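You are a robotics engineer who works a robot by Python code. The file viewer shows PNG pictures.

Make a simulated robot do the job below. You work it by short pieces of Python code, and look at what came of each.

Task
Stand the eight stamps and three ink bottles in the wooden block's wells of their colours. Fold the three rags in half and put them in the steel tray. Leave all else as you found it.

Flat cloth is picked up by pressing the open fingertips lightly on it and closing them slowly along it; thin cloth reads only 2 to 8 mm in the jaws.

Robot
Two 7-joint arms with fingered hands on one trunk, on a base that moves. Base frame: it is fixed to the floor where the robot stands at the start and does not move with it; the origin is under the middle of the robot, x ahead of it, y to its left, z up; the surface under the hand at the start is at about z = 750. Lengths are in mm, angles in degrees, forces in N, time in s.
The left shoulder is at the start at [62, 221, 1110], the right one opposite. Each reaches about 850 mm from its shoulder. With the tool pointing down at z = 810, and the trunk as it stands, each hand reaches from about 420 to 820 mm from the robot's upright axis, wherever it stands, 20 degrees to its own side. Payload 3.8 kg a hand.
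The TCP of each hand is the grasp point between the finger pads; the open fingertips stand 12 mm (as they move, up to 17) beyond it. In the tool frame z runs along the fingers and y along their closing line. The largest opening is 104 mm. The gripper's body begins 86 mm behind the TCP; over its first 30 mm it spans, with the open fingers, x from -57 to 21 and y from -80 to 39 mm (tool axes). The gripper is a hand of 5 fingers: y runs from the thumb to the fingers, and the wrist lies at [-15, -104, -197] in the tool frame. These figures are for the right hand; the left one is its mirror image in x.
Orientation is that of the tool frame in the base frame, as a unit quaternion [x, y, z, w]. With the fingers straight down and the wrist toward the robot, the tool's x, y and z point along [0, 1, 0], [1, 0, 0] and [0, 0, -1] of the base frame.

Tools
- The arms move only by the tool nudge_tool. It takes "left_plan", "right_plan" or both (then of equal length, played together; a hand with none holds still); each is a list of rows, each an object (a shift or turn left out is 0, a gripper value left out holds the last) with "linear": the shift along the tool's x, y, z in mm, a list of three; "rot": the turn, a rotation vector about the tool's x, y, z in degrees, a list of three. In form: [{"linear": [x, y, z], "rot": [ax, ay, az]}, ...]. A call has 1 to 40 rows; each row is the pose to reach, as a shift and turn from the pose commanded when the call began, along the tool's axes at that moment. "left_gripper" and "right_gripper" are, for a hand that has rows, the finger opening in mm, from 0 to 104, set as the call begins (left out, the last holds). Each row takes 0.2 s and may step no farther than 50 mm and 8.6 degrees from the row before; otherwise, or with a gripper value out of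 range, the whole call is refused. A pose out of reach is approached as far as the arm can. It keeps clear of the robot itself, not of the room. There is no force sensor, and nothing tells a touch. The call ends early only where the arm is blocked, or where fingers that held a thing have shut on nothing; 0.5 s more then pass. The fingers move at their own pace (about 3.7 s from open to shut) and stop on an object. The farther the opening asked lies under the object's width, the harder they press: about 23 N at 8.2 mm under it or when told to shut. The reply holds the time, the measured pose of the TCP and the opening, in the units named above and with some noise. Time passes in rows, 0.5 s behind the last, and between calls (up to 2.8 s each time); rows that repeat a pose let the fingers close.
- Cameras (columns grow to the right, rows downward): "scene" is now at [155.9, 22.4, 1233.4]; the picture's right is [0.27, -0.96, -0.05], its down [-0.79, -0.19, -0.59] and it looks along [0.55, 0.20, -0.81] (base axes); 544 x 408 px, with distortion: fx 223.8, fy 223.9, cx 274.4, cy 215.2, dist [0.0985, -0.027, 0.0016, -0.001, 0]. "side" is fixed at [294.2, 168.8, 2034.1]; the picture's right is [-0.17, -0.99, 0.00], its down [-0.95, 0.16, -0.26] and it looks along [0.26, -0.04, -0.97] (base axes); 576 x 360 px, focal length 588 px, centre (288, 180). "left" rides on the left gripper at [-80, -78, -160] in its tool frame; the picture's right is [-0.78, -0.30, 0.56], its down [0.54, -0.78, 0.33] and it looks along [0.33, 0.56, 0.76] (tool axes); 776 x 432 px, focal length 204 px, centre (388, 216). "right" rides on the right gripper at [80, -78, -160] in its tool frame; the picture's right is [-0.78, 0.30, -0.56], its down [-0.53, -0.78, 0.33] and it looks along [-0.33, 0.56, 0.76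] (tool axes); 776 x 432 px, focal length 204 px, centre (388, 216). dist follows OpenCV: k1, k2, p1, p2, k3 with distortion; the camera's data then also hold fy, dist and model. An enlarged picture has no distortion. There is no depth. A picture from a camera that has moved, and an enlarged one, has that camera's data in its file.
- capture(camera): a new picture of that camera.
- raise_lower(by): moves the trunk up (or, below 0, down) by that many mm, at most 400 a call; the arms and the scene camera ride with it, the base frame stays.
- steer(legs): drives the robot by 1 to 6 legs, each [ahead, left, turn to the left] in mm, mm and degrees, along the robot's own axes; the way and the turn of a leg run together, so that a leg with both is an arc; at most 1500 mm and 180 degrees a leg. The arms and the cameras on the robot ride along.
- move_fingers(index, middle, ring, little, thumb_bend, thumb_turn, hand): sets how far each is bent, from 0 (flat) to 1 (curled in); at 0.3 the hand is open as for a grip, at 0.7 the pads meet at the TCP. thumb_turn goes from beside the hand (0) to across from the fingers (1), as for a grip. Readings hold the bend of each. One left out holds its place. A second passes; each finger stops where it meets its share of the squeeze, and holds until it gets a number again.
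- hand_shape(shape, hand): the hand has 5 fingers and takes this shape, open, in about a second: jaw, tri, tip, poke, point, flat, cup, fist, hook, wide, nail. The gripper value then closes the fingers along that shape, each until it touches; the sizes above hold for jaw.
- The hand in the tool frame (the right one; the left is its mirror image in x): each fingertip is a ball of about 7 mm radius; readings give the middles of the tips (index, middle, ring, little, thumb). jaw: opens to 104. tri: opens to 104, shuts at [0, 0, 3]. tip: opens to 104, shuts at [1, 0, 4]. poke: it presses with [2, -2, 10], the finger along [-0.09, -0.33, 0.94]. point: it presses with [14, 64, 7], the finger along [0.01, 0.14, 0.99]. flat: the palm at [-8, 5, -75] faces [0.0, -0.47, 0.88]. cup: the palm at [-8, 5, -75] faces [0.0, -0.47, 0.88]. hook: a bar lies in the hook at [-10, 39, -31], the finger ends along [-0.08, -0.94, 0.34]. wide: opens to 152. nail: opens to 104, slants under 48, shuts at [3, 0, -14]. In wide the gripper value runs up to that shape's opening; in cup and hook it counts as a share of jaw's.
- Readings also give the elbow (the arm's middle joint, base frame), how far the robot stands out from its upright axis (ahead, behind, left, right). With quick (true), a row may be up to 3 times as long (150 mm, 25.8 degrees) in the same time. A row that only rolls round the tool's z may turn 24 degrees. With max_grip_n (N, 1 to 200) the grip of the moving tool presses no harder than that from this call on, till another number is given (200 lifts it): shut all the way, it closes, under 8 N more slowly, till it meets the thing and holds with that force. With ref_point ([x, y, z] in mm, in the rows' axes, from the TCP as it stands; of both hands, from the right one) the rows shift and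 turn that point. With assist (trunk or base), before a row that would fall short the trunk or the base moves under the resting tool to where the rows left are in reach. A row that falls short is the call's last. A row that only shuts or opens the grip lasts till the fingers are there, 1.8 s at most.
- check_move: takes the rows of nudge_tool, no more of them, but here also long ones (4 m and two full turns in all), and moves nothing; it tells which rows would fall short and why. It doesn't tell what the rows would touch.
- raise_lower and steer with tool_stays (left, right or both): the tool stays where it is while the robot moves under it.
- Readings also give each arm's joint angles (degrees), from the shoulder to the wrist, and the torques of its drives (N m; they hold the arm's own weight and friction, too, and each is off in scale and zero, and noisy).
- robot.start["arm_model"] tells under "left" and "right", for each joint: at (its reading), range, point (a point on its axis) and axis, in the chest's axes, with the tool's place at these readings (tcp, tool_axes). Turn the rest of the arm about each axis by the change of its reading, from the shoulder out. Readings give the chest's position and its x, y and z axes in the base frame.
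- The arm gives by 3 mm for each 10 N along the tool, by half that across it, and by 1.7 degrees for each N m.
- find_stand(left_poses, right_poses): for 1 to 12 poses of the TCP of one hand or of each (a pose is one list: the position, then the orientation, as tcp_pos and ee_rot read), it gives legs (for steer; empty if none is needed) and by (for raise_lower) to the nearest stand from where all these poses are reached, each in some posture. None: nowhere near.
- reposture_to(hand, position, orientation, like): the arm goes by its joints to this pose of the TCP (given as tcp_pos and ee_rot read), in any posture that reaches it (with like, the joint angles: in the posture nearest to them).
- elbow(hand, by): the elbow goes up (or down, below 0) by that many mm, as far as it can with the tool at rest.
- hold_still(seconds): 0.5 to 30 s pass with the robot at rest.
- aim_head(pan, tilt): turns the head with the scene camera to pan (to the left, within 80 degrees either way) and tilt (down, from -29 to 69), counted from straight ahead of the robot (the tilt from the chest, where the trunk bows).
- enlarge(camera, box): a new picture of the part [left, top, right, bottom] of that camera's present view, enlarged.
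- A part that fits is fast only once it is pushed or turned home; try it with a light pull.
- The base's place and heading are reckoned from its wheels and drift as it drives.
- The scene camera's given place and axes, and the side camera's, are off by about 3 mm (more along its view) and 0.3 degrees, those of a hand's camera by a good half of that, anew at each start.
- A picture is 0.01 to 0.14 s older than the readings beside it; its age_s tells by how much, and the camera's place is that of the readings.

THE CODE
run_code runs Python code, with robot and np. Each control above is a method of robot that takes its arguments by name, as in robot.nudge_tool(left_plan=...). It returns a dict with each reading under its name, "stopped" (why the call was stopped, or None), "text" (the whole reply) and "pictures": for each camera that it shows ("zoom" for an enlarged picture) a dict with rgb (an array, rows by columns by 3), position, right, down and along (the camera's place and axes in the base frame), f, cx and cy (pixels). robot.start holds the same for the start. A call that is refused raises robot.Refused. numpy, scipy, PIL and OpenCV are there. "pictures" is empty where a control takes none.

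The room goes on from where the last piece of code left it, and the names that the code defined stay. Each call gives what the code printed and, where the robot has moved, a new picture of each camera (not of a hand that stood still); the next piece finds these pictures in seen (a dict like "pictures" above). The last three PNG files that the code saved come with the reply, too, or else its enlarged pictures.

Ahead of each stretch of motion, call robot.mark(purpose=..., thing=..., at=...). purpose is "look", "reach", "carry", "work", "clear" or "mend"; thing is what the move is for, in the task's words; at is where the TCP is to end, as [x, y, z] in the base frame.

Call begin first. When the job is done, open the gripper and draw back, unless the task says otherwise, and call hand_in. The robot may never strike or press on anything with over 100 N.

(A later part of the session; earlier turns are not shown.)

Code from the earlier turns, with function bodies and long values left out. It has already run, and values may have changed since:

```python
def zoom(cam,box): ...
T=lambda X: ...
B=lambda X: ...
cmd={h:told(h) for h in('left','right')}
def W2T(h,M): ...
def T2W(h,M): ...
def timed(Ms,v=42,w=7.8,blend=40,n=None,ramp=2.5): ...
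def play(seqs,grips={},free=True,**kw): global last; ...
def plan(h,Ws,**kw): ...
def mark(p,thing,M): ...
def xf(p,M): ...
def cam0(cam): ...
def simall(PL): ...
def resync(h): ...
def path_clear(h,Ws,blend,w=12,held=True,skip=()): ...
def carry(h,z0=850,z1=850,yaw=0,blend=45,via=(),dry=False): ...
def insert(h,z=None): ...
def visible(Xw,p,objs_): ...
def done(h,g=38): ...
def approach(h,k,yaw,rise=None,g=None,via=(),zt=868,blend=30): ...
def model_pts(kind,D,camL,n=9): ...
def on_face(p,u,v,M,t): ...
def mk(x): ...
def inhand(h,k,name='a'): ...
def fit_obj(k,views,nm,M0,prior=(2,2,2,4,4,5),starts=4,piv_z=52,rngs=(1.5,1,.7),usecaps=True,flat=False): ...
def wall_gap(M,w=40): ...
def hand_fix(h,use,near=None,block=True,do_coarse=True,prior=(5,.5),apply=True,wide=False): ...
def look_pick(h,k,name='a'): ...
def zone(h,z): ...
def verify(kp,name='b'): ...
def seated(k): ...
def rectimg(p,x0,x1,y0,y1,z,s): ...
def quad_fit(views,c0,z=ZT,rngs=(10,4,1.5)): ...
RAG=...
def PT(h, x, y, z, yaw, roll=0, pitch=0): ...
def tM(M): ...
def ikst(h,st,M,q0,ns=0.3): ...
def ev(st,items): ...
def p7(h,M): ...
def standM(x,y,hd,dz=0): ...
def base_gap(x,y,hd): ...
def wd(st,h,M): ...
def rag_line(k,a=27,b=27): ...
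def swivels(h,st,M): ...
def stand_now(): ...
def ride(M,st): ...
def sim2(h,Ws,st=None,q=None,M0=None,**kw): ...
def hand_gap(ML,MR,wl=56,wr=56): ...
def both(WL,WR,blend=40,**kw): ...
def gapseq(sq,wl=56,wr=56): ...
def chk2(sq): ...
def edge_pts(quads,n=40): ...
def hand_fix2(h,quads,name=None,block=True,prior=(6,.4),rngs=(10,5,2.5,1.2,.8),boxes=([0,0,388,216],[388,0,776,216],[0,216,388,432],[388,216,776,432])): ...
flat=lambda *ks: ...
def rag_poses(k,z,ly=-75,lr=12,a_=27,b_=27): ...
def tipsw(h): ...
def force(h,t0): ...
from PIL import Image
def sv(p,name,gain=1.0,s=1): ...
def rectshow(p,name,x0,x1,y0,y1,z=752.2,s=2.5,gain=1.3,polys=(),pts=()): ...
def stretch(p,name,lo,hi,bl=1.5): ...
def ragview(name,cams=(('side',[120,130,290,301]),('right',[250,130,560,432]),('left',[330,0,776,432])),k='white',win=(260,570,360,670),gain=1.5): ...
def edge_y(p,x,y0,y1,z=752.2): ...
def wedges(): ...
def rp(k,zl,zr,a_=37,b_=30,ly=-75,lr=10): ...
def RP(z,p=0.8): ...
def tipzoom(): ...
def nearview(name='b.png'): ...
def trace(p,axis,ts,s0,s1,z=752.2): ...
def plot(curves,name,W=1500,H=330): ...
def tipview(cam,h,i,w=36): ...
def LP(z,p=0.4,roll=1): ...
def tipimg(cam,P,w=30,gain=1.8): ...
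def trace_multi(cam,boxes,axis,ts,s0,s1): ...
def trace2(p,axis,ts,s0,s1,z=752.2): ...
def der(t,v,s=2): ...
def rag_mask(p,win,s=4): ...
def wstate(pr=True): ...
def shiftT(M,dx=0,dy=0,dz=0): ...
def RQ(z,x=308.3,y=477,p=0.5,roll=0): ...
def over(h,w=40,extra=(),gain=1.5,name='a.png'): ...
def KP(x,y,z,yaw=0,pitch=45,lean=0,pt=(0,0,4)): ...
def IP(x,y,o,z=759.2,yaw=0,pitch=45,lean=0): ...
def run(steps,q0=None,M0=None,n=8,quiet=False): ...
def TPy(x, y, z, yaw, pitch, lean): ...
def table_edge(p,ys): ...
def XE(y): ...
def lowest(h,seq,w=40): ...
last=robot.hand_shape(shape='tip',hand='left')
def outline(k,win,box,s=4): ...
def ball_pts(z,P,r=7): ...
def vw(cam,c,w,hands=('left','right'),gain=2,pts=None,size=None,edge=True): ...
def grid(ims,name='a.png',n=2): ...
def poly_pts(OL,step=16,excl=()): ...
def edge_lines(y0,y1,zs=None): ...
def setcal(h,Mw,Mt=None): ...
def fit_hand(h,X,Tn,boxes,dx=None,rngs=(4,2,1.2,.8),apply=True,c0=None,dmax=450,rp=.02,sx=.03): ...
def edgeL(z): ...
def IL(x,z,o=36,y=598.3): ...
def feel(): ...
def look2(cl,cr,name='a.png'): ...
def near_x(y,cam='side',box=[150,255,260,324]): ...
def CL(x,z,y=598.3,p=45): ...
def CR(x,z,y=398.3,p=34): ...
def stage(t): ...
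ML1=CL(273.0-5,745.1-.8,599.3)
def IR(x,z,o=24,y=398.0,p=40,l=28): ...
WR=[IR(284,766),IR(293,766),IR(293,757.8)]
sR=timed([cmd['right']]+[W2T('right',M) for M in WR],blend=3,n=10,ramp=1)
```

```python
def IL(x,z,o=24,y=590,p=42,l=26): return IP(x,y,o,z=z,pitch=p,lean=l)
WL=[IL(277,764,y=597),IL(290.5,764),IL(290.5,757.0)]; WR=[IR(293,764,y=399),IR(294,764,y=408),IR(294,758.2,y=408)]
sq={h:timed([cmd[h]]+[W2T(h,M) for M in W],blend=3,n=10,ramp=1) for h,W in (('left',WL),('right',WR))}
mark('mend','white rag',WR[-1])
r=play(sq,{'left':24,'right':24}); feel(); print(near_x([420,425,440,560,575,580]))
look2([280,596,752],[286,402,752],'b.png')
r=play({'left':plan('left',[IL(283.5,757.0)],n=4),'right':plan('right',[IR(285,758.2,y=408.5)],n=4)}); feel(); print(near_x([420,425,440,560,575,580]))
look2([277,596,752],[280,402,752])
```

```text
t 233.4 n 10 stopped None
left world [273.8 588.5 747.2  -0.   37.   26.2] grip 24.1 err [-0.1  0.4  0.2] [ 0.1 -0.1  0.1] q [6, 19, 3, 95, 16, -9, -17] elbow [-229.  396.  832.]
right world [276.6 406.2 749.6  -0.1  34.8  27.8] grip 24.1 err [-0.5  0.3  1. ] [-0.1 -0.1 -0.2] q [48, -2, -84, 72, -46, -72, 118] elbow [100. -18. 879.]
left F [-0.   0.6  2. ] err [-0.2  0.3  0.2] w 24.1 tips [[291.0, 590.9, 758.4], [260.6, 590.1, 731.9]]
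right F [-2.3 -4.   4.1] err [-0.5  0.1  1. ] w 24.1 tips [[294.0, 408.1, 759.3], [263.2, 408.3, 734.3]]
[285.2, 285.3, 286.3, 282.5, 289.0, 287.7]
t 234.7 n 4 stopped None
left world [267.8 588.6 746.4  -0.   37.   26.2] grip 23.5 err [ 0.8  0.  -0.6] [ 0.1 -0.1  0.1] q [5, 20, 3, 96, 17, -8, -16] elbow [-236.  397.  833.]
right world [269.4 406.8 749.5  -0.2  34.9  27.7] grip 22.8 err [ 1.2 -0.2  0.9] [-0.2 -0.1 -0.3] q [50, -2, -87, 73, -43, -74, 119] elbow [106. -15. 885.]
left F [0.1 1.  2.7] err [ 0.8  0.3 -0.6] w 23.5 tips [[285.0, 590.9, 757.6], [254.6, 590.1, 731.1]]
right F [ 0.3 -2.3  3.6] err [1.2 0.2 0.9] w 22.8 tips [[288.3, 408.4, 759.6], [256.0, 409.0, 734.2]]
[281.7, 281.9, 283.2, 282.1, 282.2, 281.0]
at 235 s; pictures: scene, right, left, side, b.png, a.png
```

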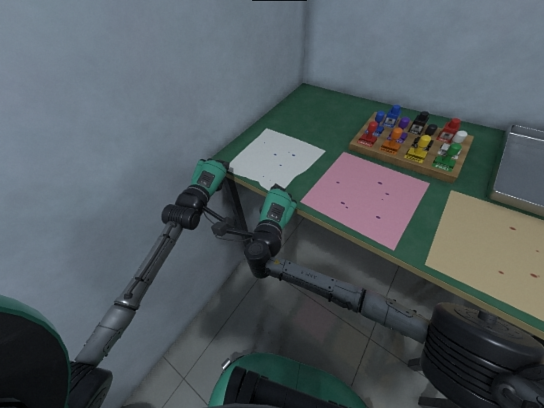

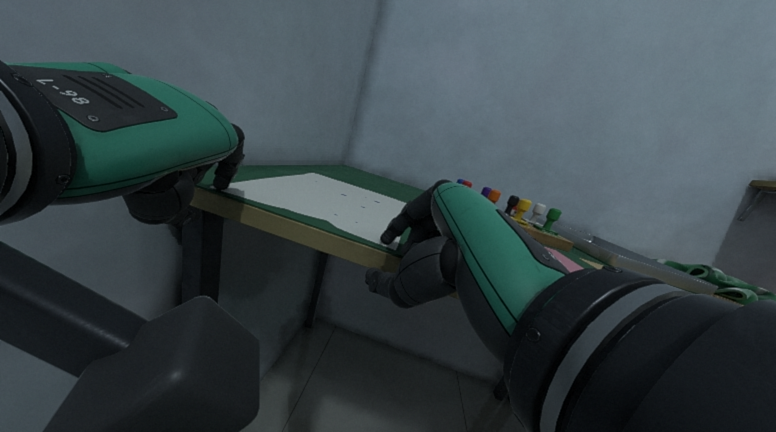

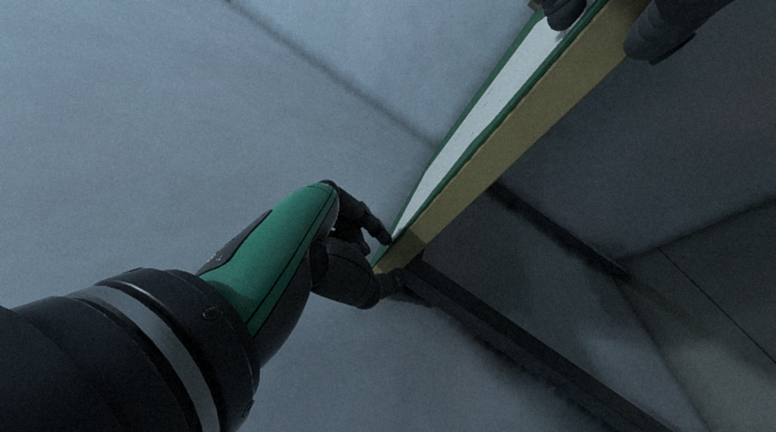

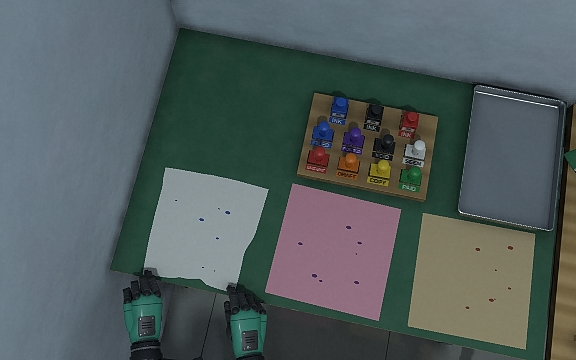

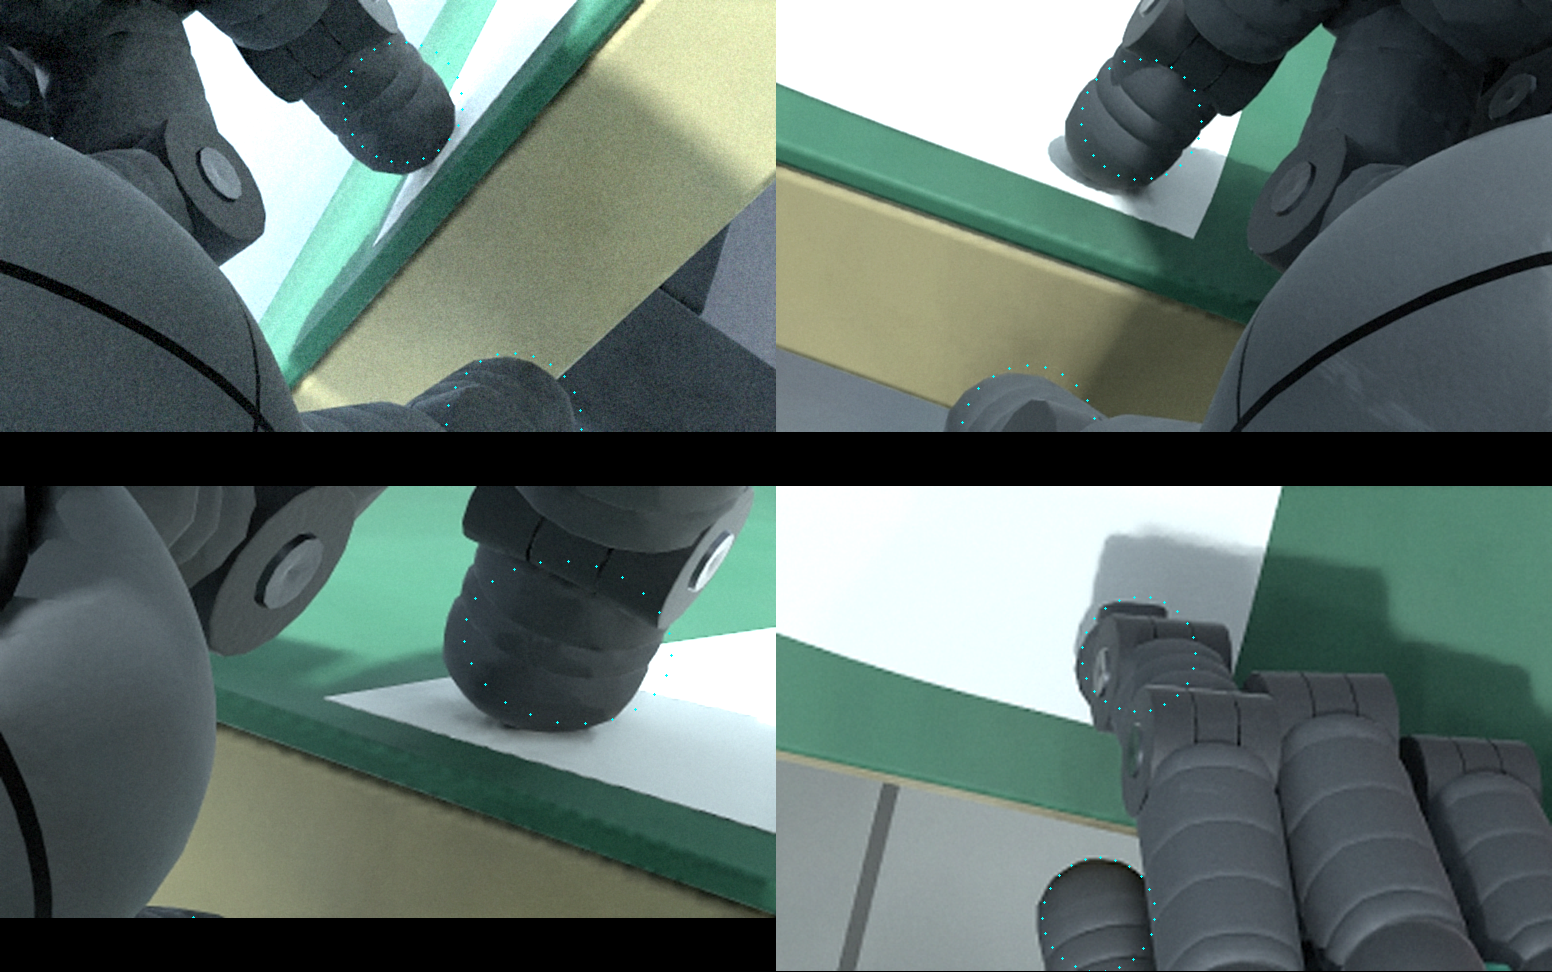

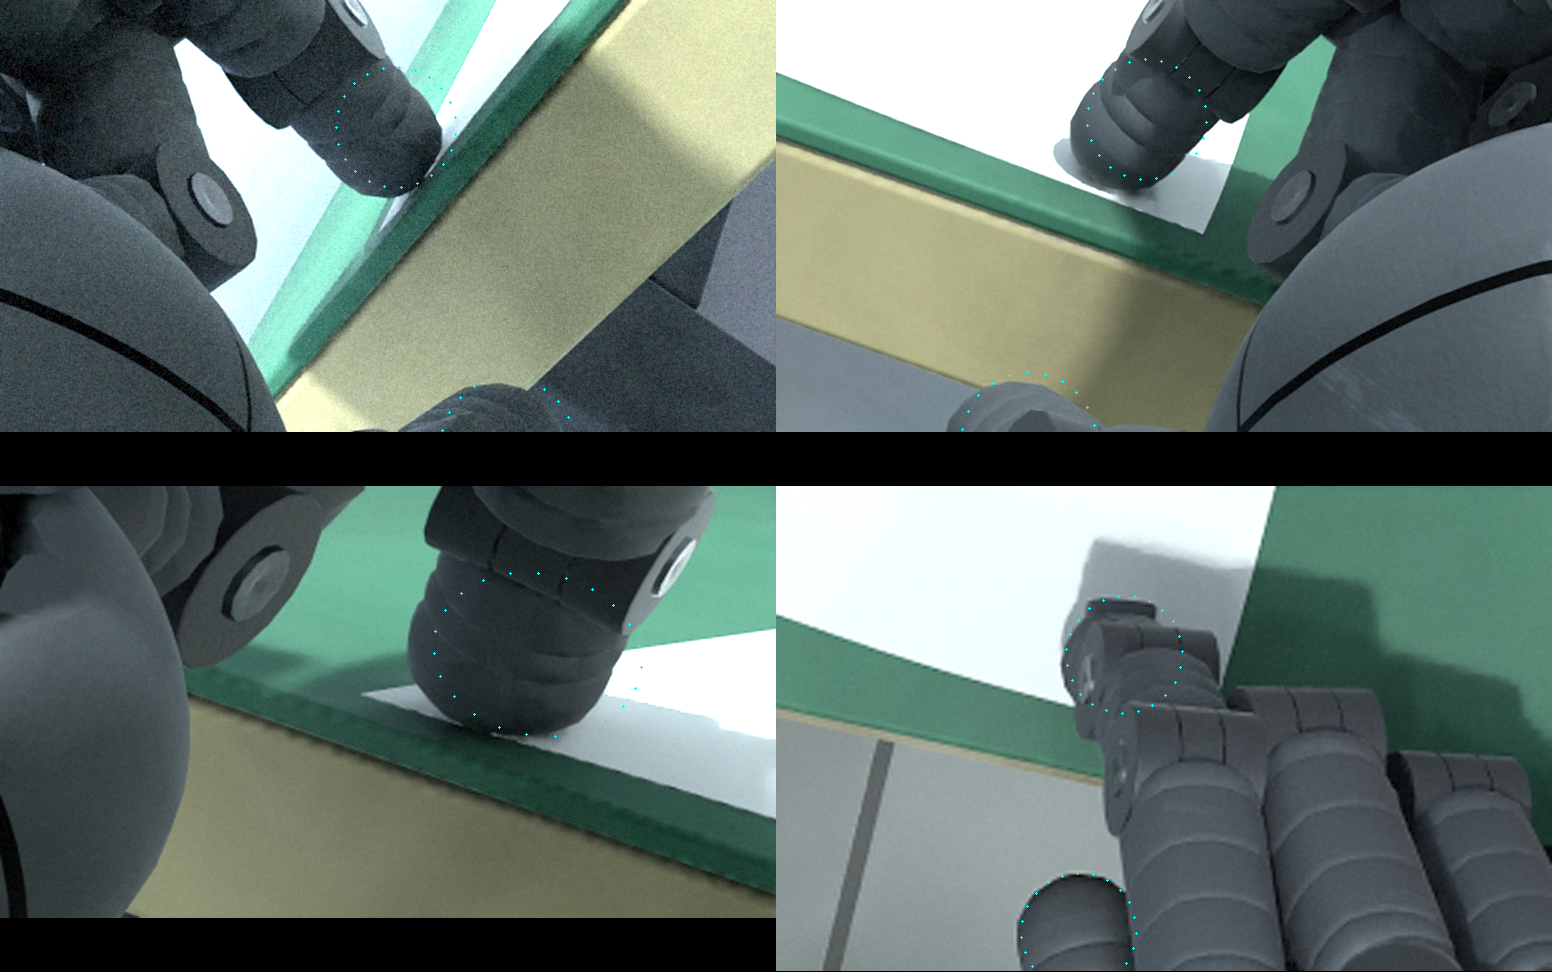

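```python
def IL(x,z,o=36,y=588,p=36,l=24): return IP(x,y,o,z=z,pitch=p,lean=l)
def IR(x,z,o=36,y=409,p=36,l=26): return IP(x,y,o,z=z,pitch=p,lean=l)
WL=[IL(287,764),IL(304,765),IL(304,755.0)]; WR=[IR(289,765),IR(303,766),IR(303,755.5)]
sq={h:timed([cmd[h]]+[W2T(h,M) for M in W],blend=4,n=8,ramp=1) for h,W in (('left',WL),('right',WR))}
print(gapseq(sq,36,36)); mark('mend','white rag',IR(281,755.5))
r=play(sq,{'left':36,'right':36}); feel(); print(near_x([420,425,440,560,570,580]))
r=play({'left':plan('left',[IL(286,755.0)],n=3,ramp=1),'right':plan('right',[IR(285,755.5)],n=3,ramp=1)}); feel(); print(near_x([420,425,440,560,570,580]))
look2([277,592,752],[278,405,752])
```

```text
23
t 236.9 n 8 stopped None
left world [280.9 586.  744.8   0.1  32.7  24.3] grip 35.7 err [-0.8 -0.1  1.5] [ 0.  -0.4  0.2] q [9, 21, 1, 96, 17, -17, -16] elbow [-220.  409.  836.]
right world [279.4 407.9 746.7  -0.2  32.2  26.2] grip 36.7 err [-0.9  1.1  3. ] [ 0.1 -0.4 -0. ] q [53, -2, -88, 72, -36, -74, 119] elbow [118. -10. 896.]
left F [-3.1  0.9  4.7] err [-0.7 -0.4  1.5] w 35.7 tips [[304.0, 587.8, 758.1], [261.6, 586.8, 726.7]]
right F [-4.9 -3.4  6. ] err [-1.3  0.7  3. ] w 36.7 tips [[303.1, 409.3, 759.4], [259.9, 409.5, 728.7]]
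[281.2, 281.3, 282.5, 282.5, 299.5, 308.4]
t 238.0 n 3 stopped None
left world [265.1 585.7 744.2  -0.1  32.7  24.2] grip 37.7 err [ 1.1 -1.2  0.9] [ 0.1 -0.4  0.1] q [6, 22, 2, 99, 18, -17, -15] elbow [-237.  410.  838.]
right world [264.6 407.6 746.5  -0.4  32.3  26.1] grip 37.1 err [ 2.  -0.4  2.8] [ 0.1 -0.4 -0.2] q [52, -3, -88, 74, -37, -76, 118] elbow [112. -10. 892.]
left F [3.9 0.8 3.2] err [ 1.5 -0.7  0.9] w 37.7 tips [[290.7, 587.6, 757.7], [245.8, 586.6, 726.1]]
right F [ 0.9 -3.9  5.9] err [2.  0.3 2.8] w 37.1 tips [[288.6, 408.1, 759.9], [245.2, 409.1, 728.5]]
[277.5, nan, nan, nan, 284.4, 294.0]
at 238 s; pictures: scene, right, left, side, a.png
```

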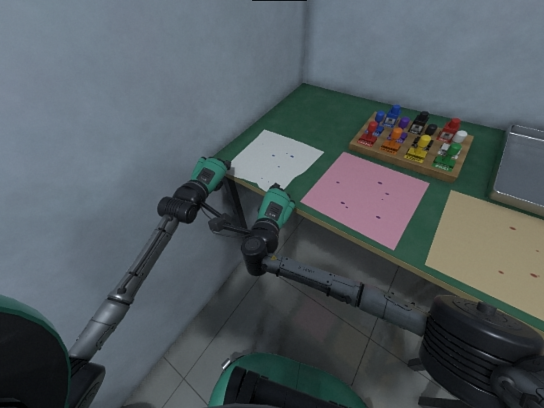

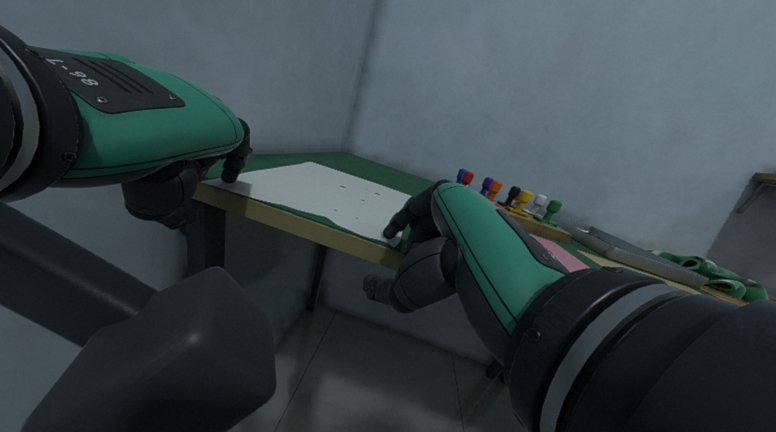

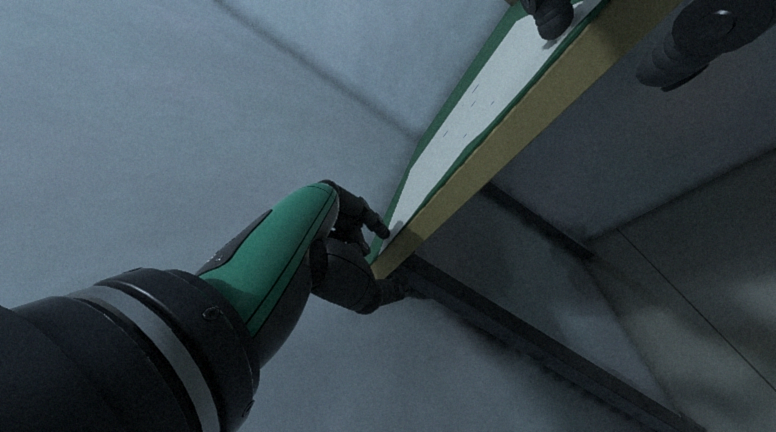

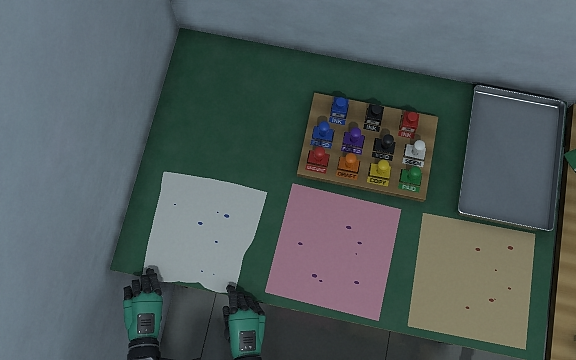

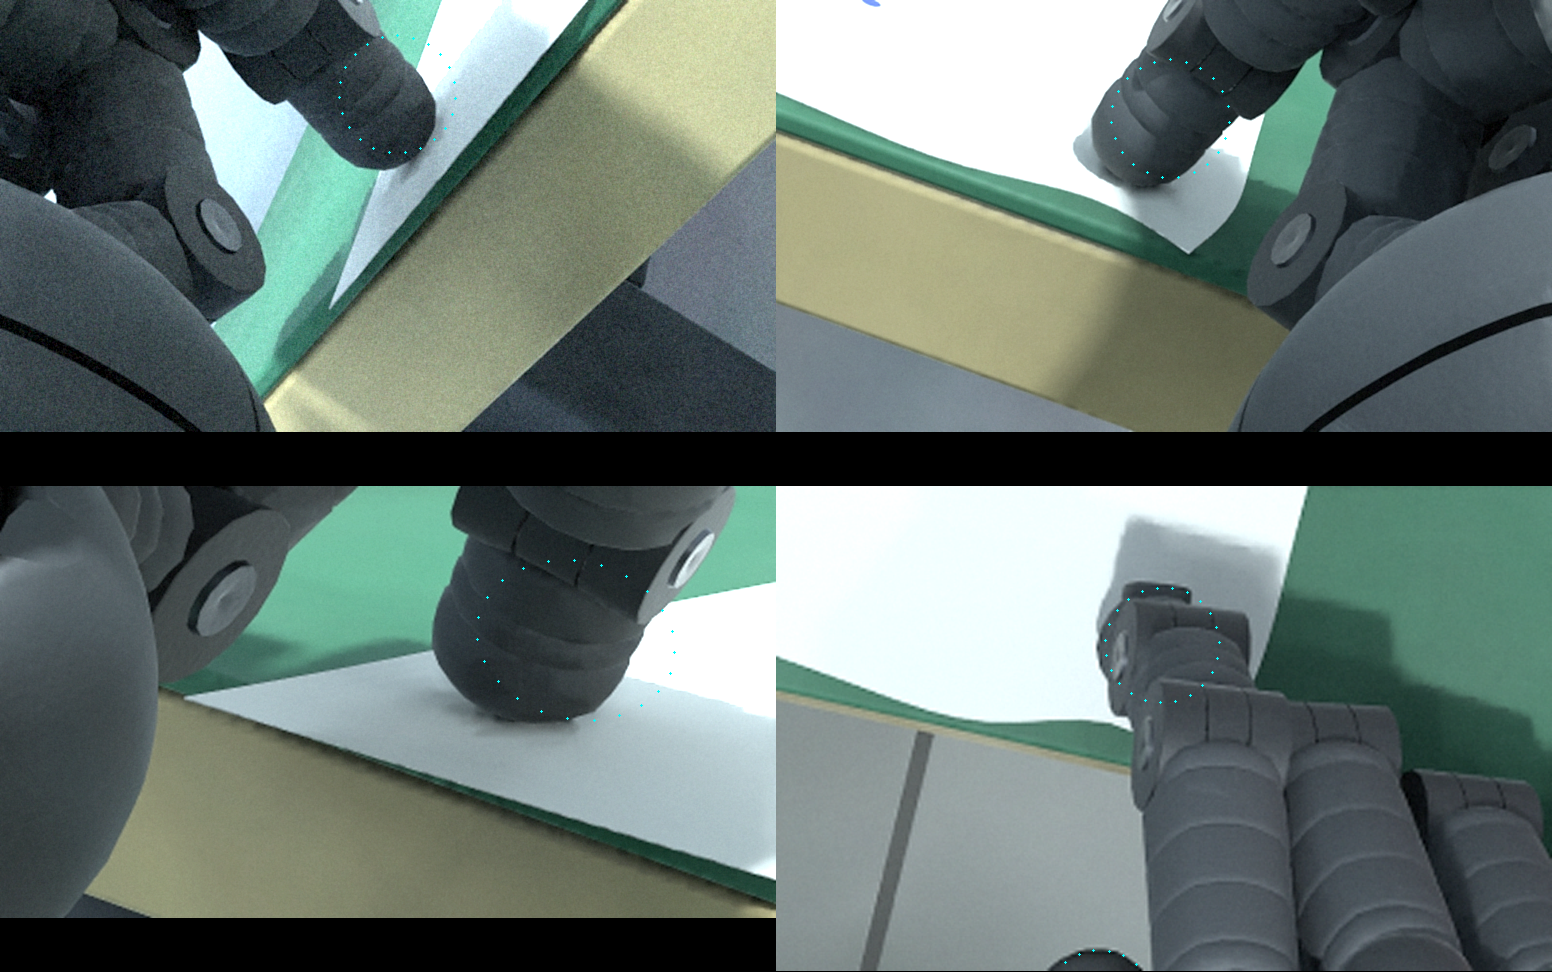

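```python
mark('work','white rag',IR(275,755.5))
r=play({'left':plan('left',[IL(277,755.0,y=589)],n=2,ramp=1),'right':plan('right',[IR(274.5,755.5,y=408.5)],n=2,ramp=1)}); feel()
look2([272,592,750],[274,405,750])
```

```text
t 239.2 n 2 stopped None
left world [256.8 586.4 745.4  -0.1  32.8  24.3] grip 36.4 err [ 1.7 -1.6  2.1] [ 0.2 -0.5  0.1] q [4, 23, 3, 100, 18, -16, -15] elbow [-246.  411.  839.]
right world [254.1 406.5 747.2  -0.3  32.5  26.1] grip 36.4 err [ 1.7 -1.   3.5] [ 0.  -0.6 -0.2] q [51, -3, -89, 75, -38, -78, 118] elbow [108. -10. 889.]
left F [7.  0.4 3.4] err [ 2.2 -0.9  2.1] w 36.4 tips [[279.8, 588.1, 757.1], [237.5, 587.3, 727.3]]
right F [ 2.  -3.5  7.6] err [ 2.  -0.3  3.5] w 36.4 tips [[276.3, 409.0, 760.3], [234.7, 408.0, 729.1]]
at 240 s; pictures: scene, right, left, side, a.png
```

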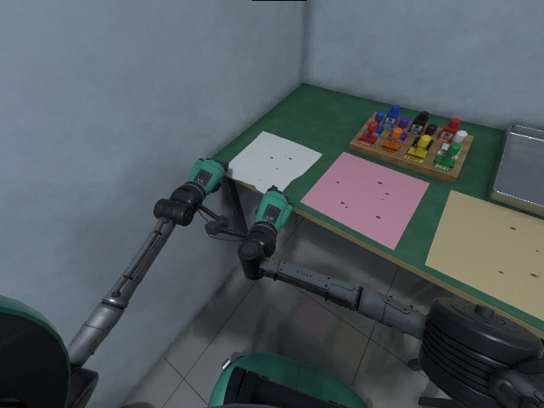

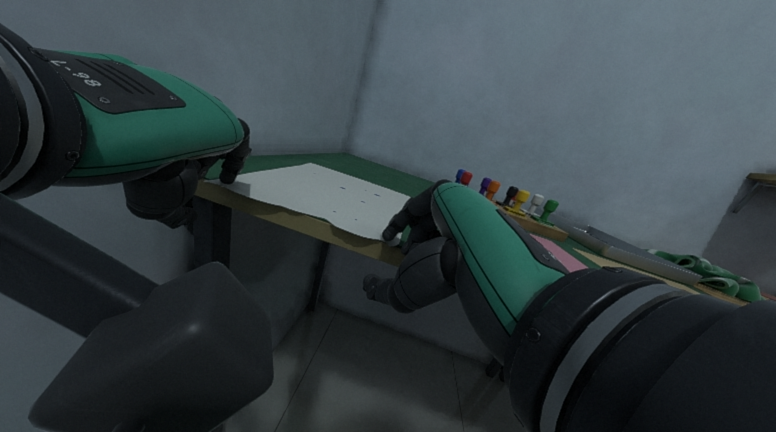

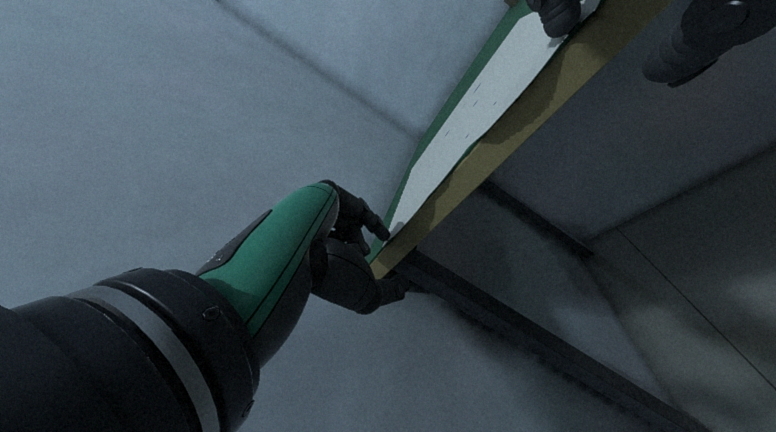

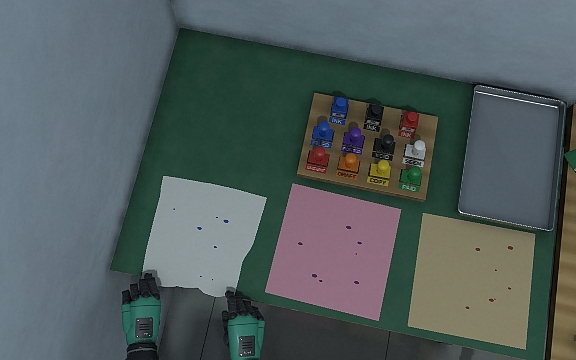

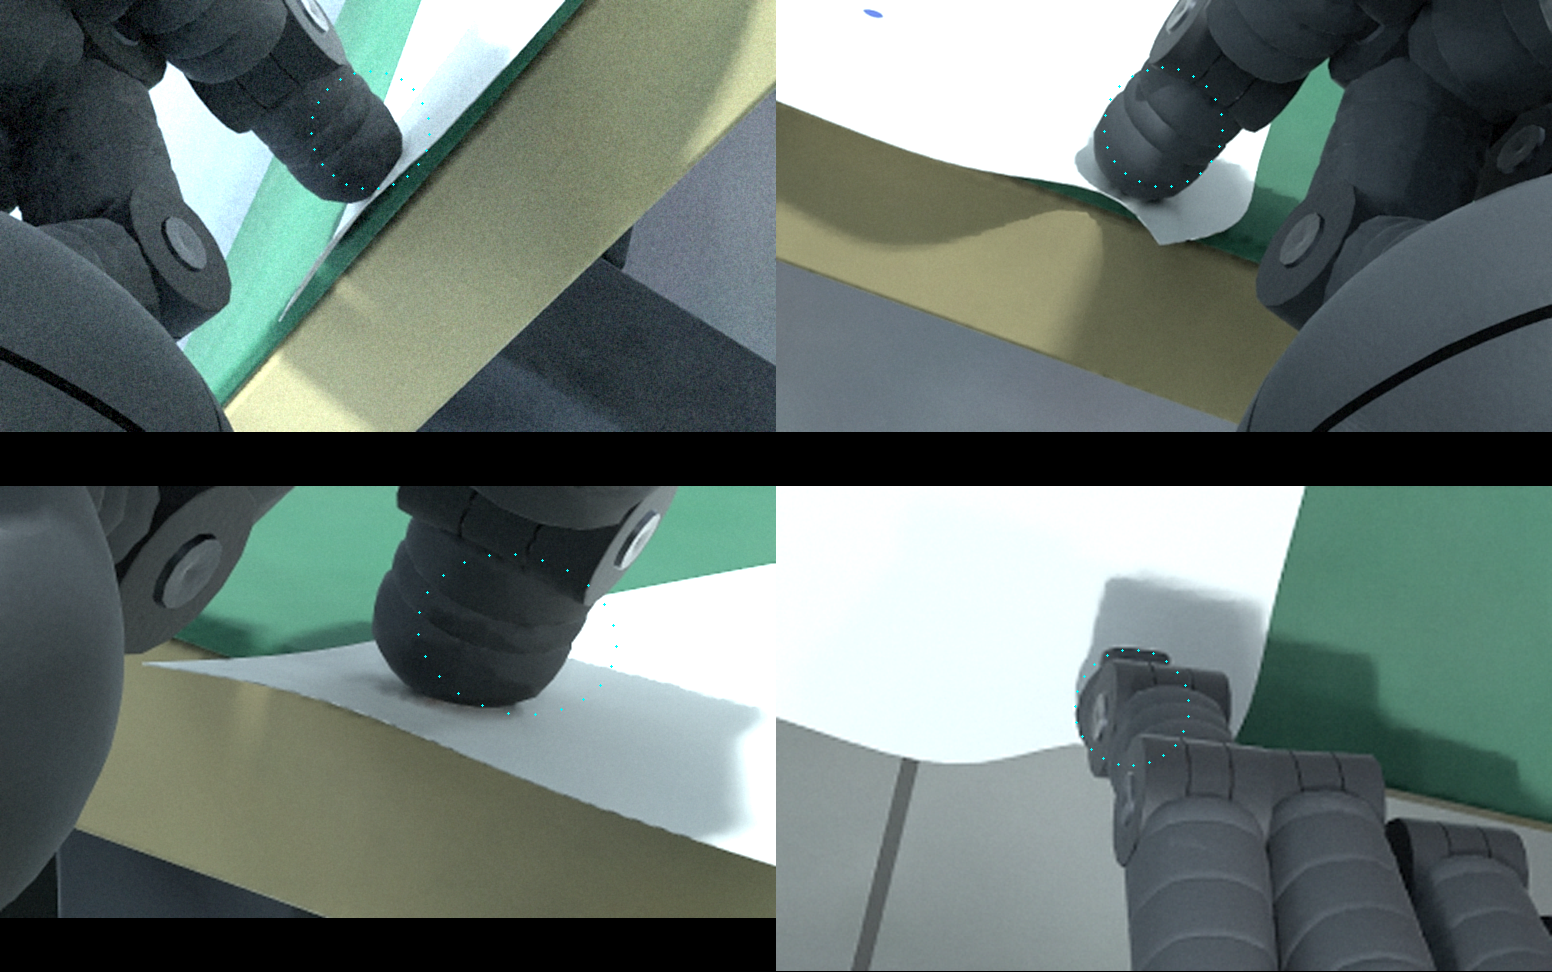

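```python
def nudgecal(h,d):
    V=T2W(h,cmd[h]); V[:3,3]+=B(d); setcal(h,V)
nudgecal('left',[-3,1,1.9]); nudgecal('right',[-.5,1,-.3])
ims=[]
for cam,box in (('side',[125,240,265,327]),('scene',[205,150,305,225])):
    p=xf(zoom(cam,box),cam0(cam)); ims.append(rectshow(p,'',245,325,375,625,s=6,polys=[[(274.2,630),(273.8,370)]],pts=[tipsw(h)[0] for h in cmd],gain=1.5))
Image.fromarray(np.concatenate(ims,0)).save('a.png')
ps=xf(zoom('side',[120,150,290,301]),cam0('side')); Image.fromarray(rectshow(ps,'',240,570,360,670,s=2.5,polys=[RAG['white']],gain=1.4)).save('b.png')
print([tipsw(h)[0] for h in cmd])
```

```text
[[276.8, 589.1, 759.0], [275.8, 410.0, 760.0]]
at 244 s; pictures: a.png, b.png
```

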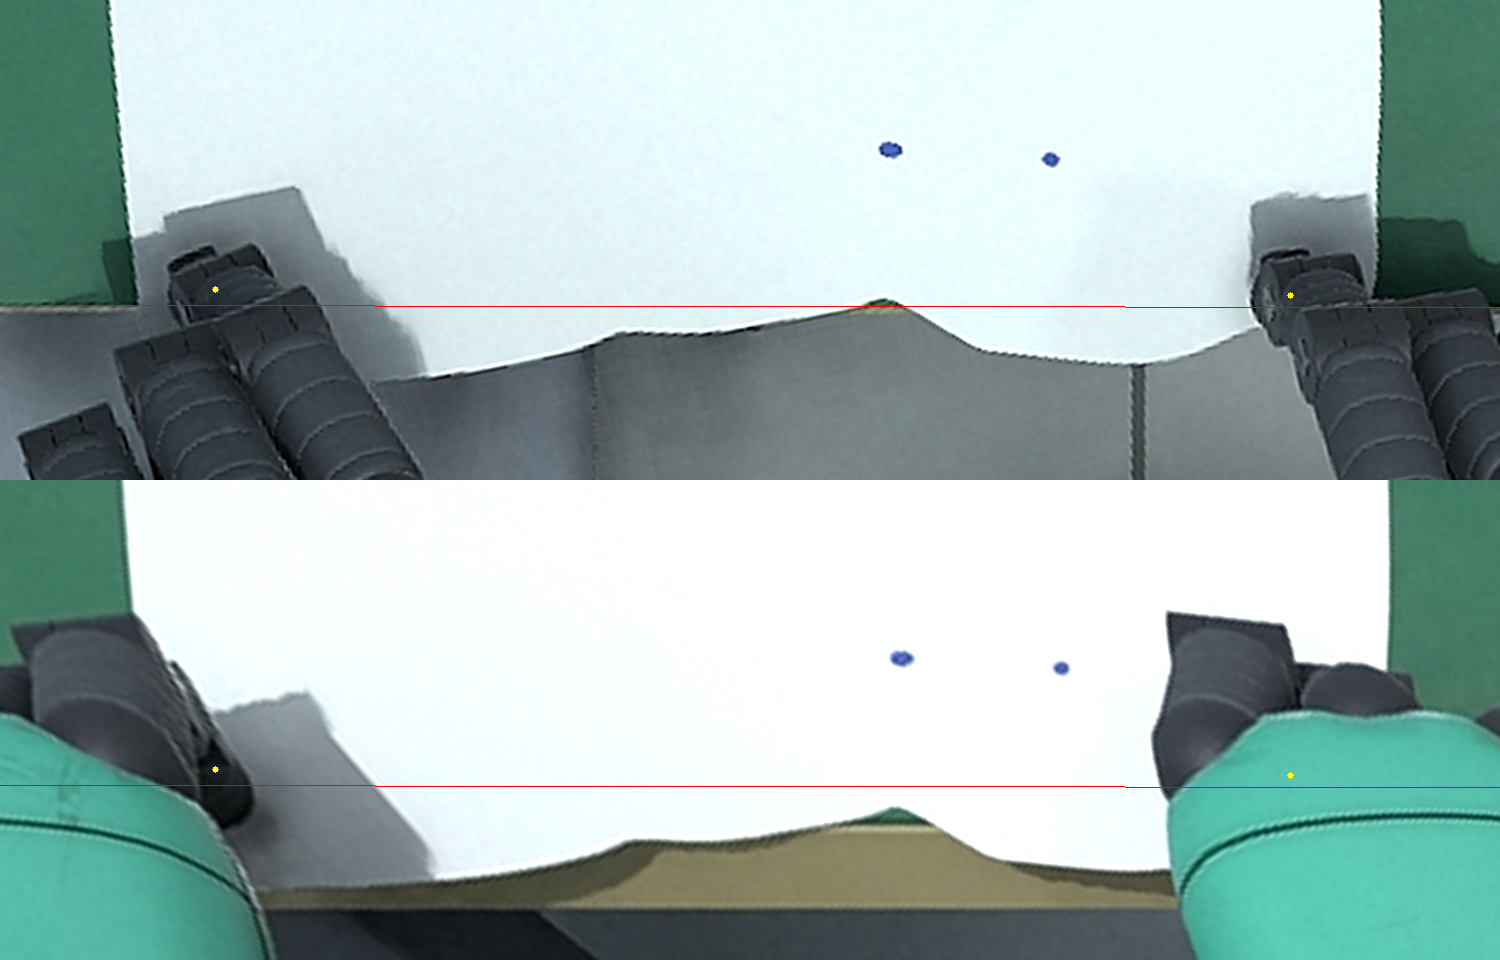

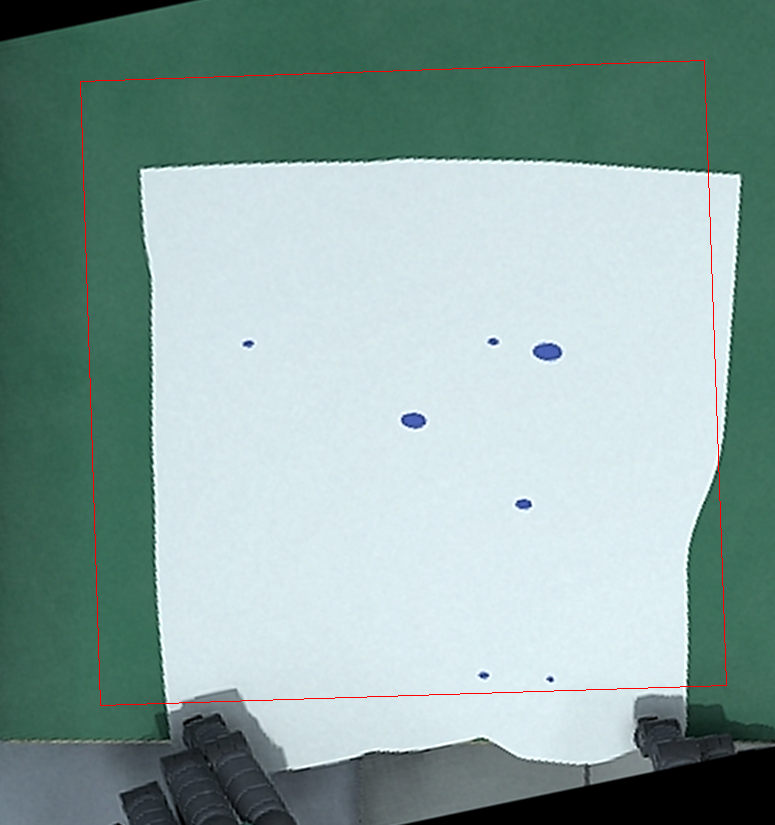

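```python
WR=[IR(277,766,y=412),IR(295,766,y=424),IR(295,755.5,y=424)]
s=timed([cmd['right']]+[W2T('right',M) for M in WR],blend=4,n=6,ramp=1); s+=timed([s[-1],W2T('right',IR(274.5,755.5,y=424))],n=4,ramp=1)
print(hand_gap(T2W('left',cmd['left']),WR[-1],36,36))
r=play({'right':s}); feel()
def edgeview(y0=375,y1=625,name='b.png',box=[125,240,265,327]):
    p=xf(zoom('side',box),cam0('side')); Image.fromarray(rectshow(p,'',235,325,y0,y1,s=6,polys=[[(XE(y1),y1+5),(XE(y0),y0-5)]],pts=[tipsw(h)[0] for h in cmd],gain=1.5)).save(name)
edgeview(); look2([272,592,750],[272,420,750])
```

```text
8
t 249.8 n 10 stopped None
right world [253.6 422.3 745.6  -0.2  32.2  26.2] grip 35.4 err [ 1.4 -0.5  1.9] [ 0.1 -0.4 -0. ] q [52, -6, -89, 70, -37, -76, 119] elbow [103.   5. 893.]
left F [2.5 1.2 5.8] err [0.8 0.  3.4] w 33.0 tips [[275.2, 590.4, 759.8], [233.2, 589.3, 730.5]]
right F [ 0.4 -5.7  6. ] err [1.5 0.  1.9] w 35.4 tips [[278.5, 424.4, 757.9], [234.1, 423.8, 727.6]]
at 252 s; pictures: scene, right, side, b.png, a.png
```

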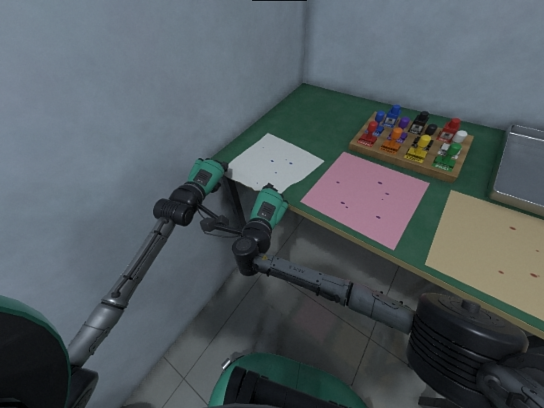

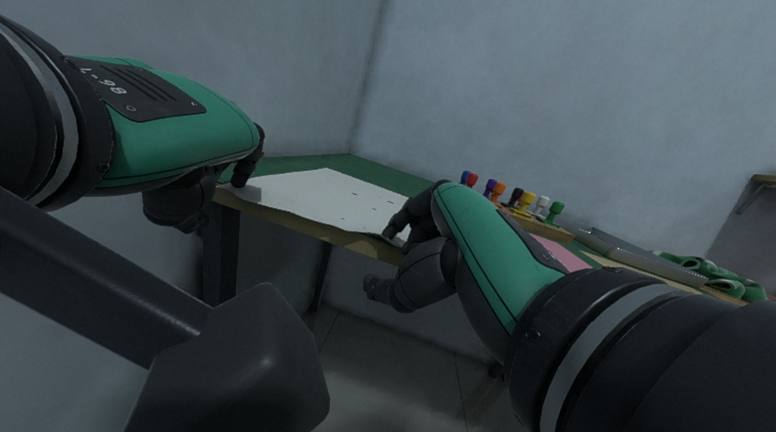

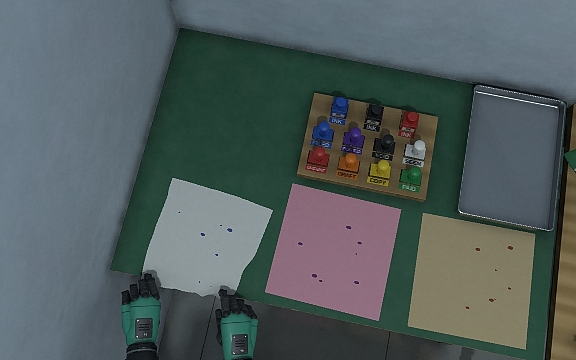

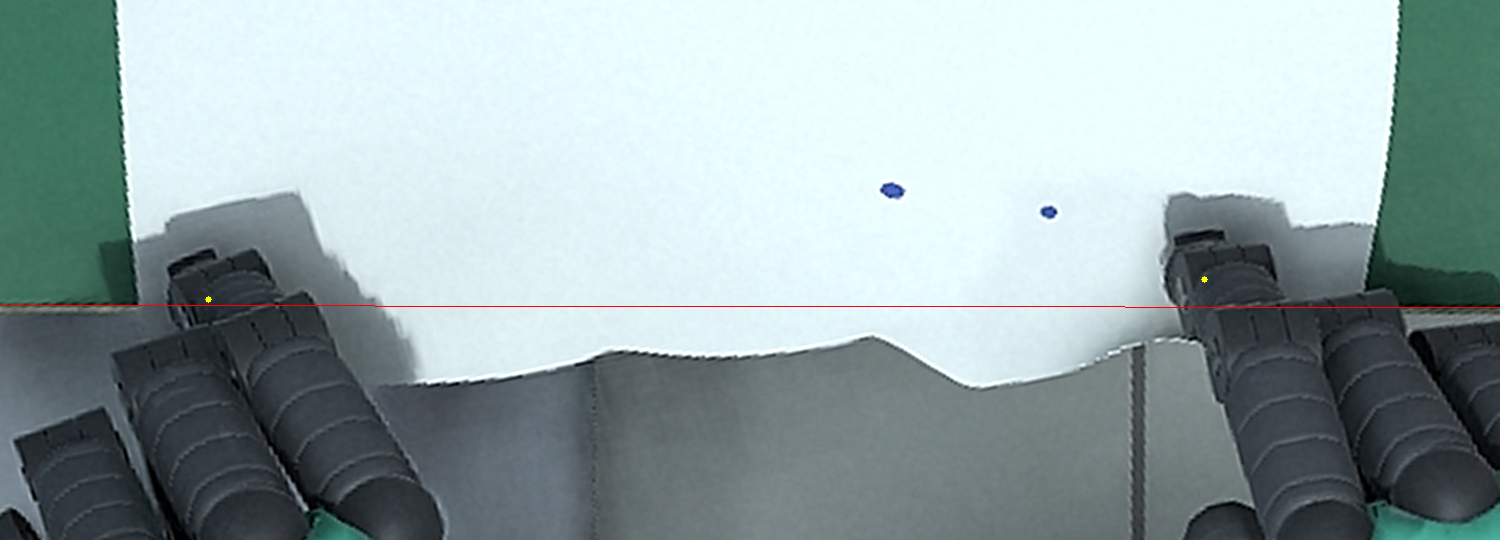

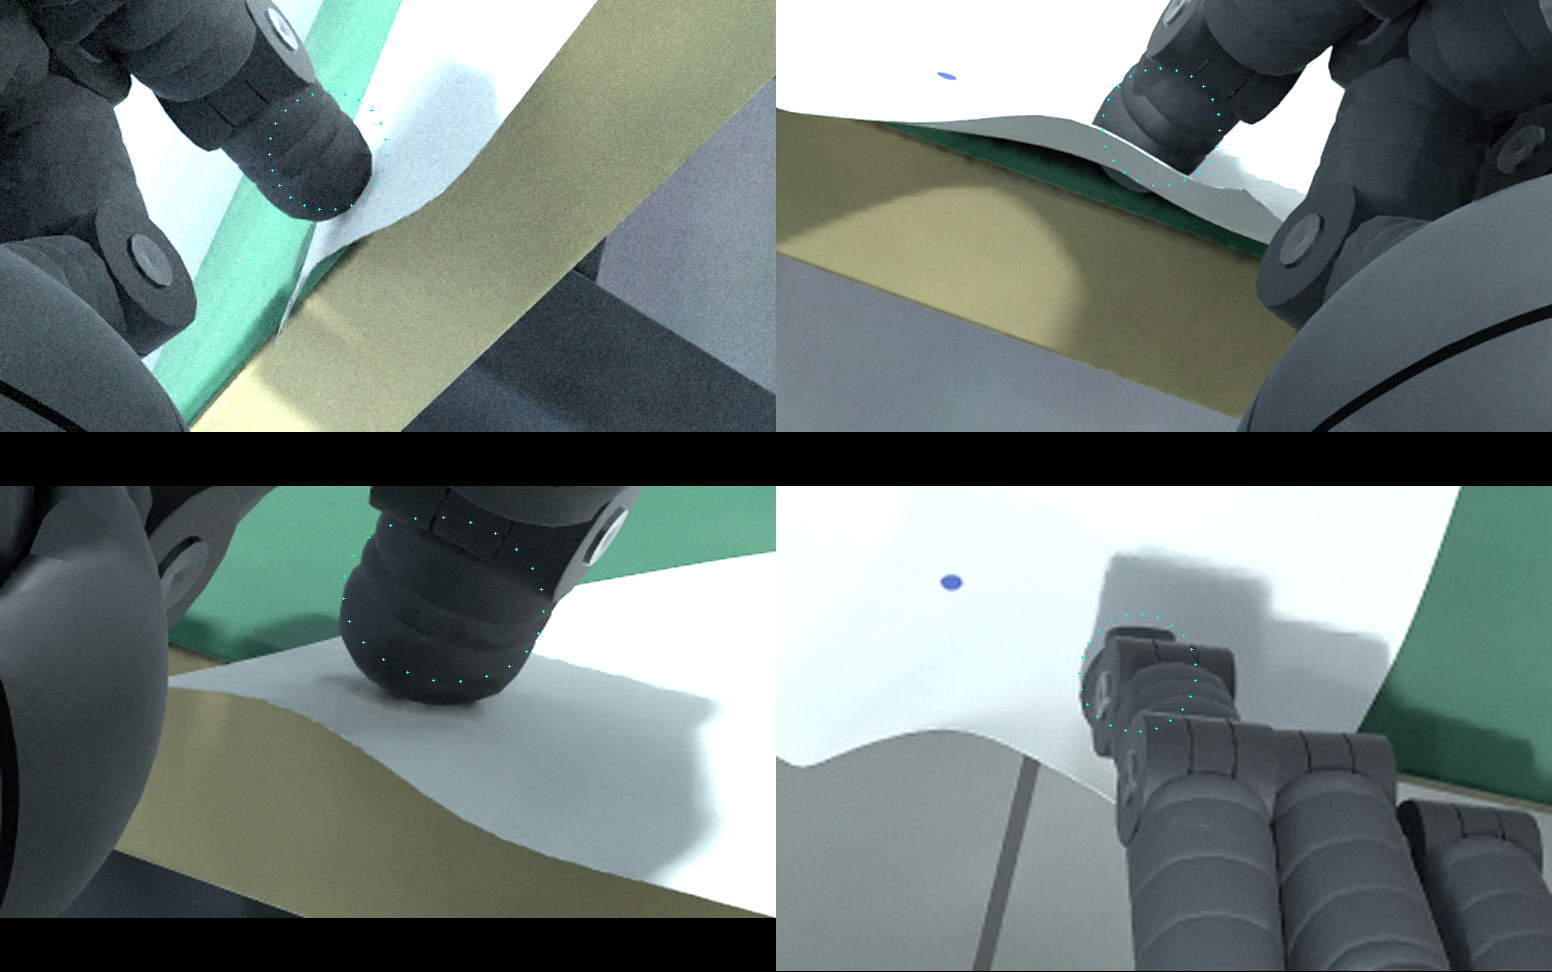

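```python
def CL(x,z,y=589,p=58,l=14): return KP(x,y,z,0,p,l)
def CR(x,z,y=422,p=55,l=32): return KP(x,y,z,0,p,l)
for ll,lr in ((24,26),(14,32),(10,30)):
    ML=CL(267.5,754,l=ll); MR=CR(269,755.5,l=lr); sq=both([ML],[MR],v=4,w=3); print(ll,lr,len(sq['left']),gapseq(sq,20,20),hand_gap(ML,MR,0,0)); sim2('left',[ML]); sim2('right',[MR])
grid([vw('right',[272,430,752],45,edge=False) for i in range(2)]+[vw('left',[272,430,752],90,edge=False,gain=2.5),vw('scene',[272,430,752],22,edge=False,gain=1.4)])
```

```text
24 26 10 18 24
   left q [  5.  23.  -1.  88.  22.  16. -12.] maxerr 0.2 minmargin 45 elbow [-244.  407.  838.] ymax 411.0 zmin 838.0 wrist [ 54. 525. 765.]
   right q [ 53.  -9. -97.  59. -51. -81. 126.] maxerr 0.1 minmargin 14 elbow [ 93.  19. 897.] ymax 19.0 zmin 893.0 wrist [ 65. 320. 766.]
14 32 11 17 29
   left q [  7.  38. -12.  85.  33.  21.  -3.] maxerr 0.2 minmargin 45 elbow [-253.  471.  874.] ymax 471.0 zmin 843.0 wrist [ 46. 559. 770.]
   right q [ 53.  -6. -98.  62. -54. -77. 131.] maxerr 0.1 minmargin 17 elbow [103.   4. 895.] ymax 4.0 zmin 893.0 wrist [ 74. 302. 759.]
10 30 12 16 28
   left q [  9.  44. -18.  84.  36.  24.   1.] maxerr 0.1 minmargin 45 elbow [-251.  493.  892.] ymax 493.0 zmin 843.0 wrist [ 45. 573. 771.]
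   right q [ 53.  -7. -98.  62. -53. -78. 129.] maxerr 0.2 minmargin 16 elbow [100.   8. 896.] ymax 8.0 zmin 893.0 wrist [ 71. 308. 762.]
at 254 s; pictures: a.png
```

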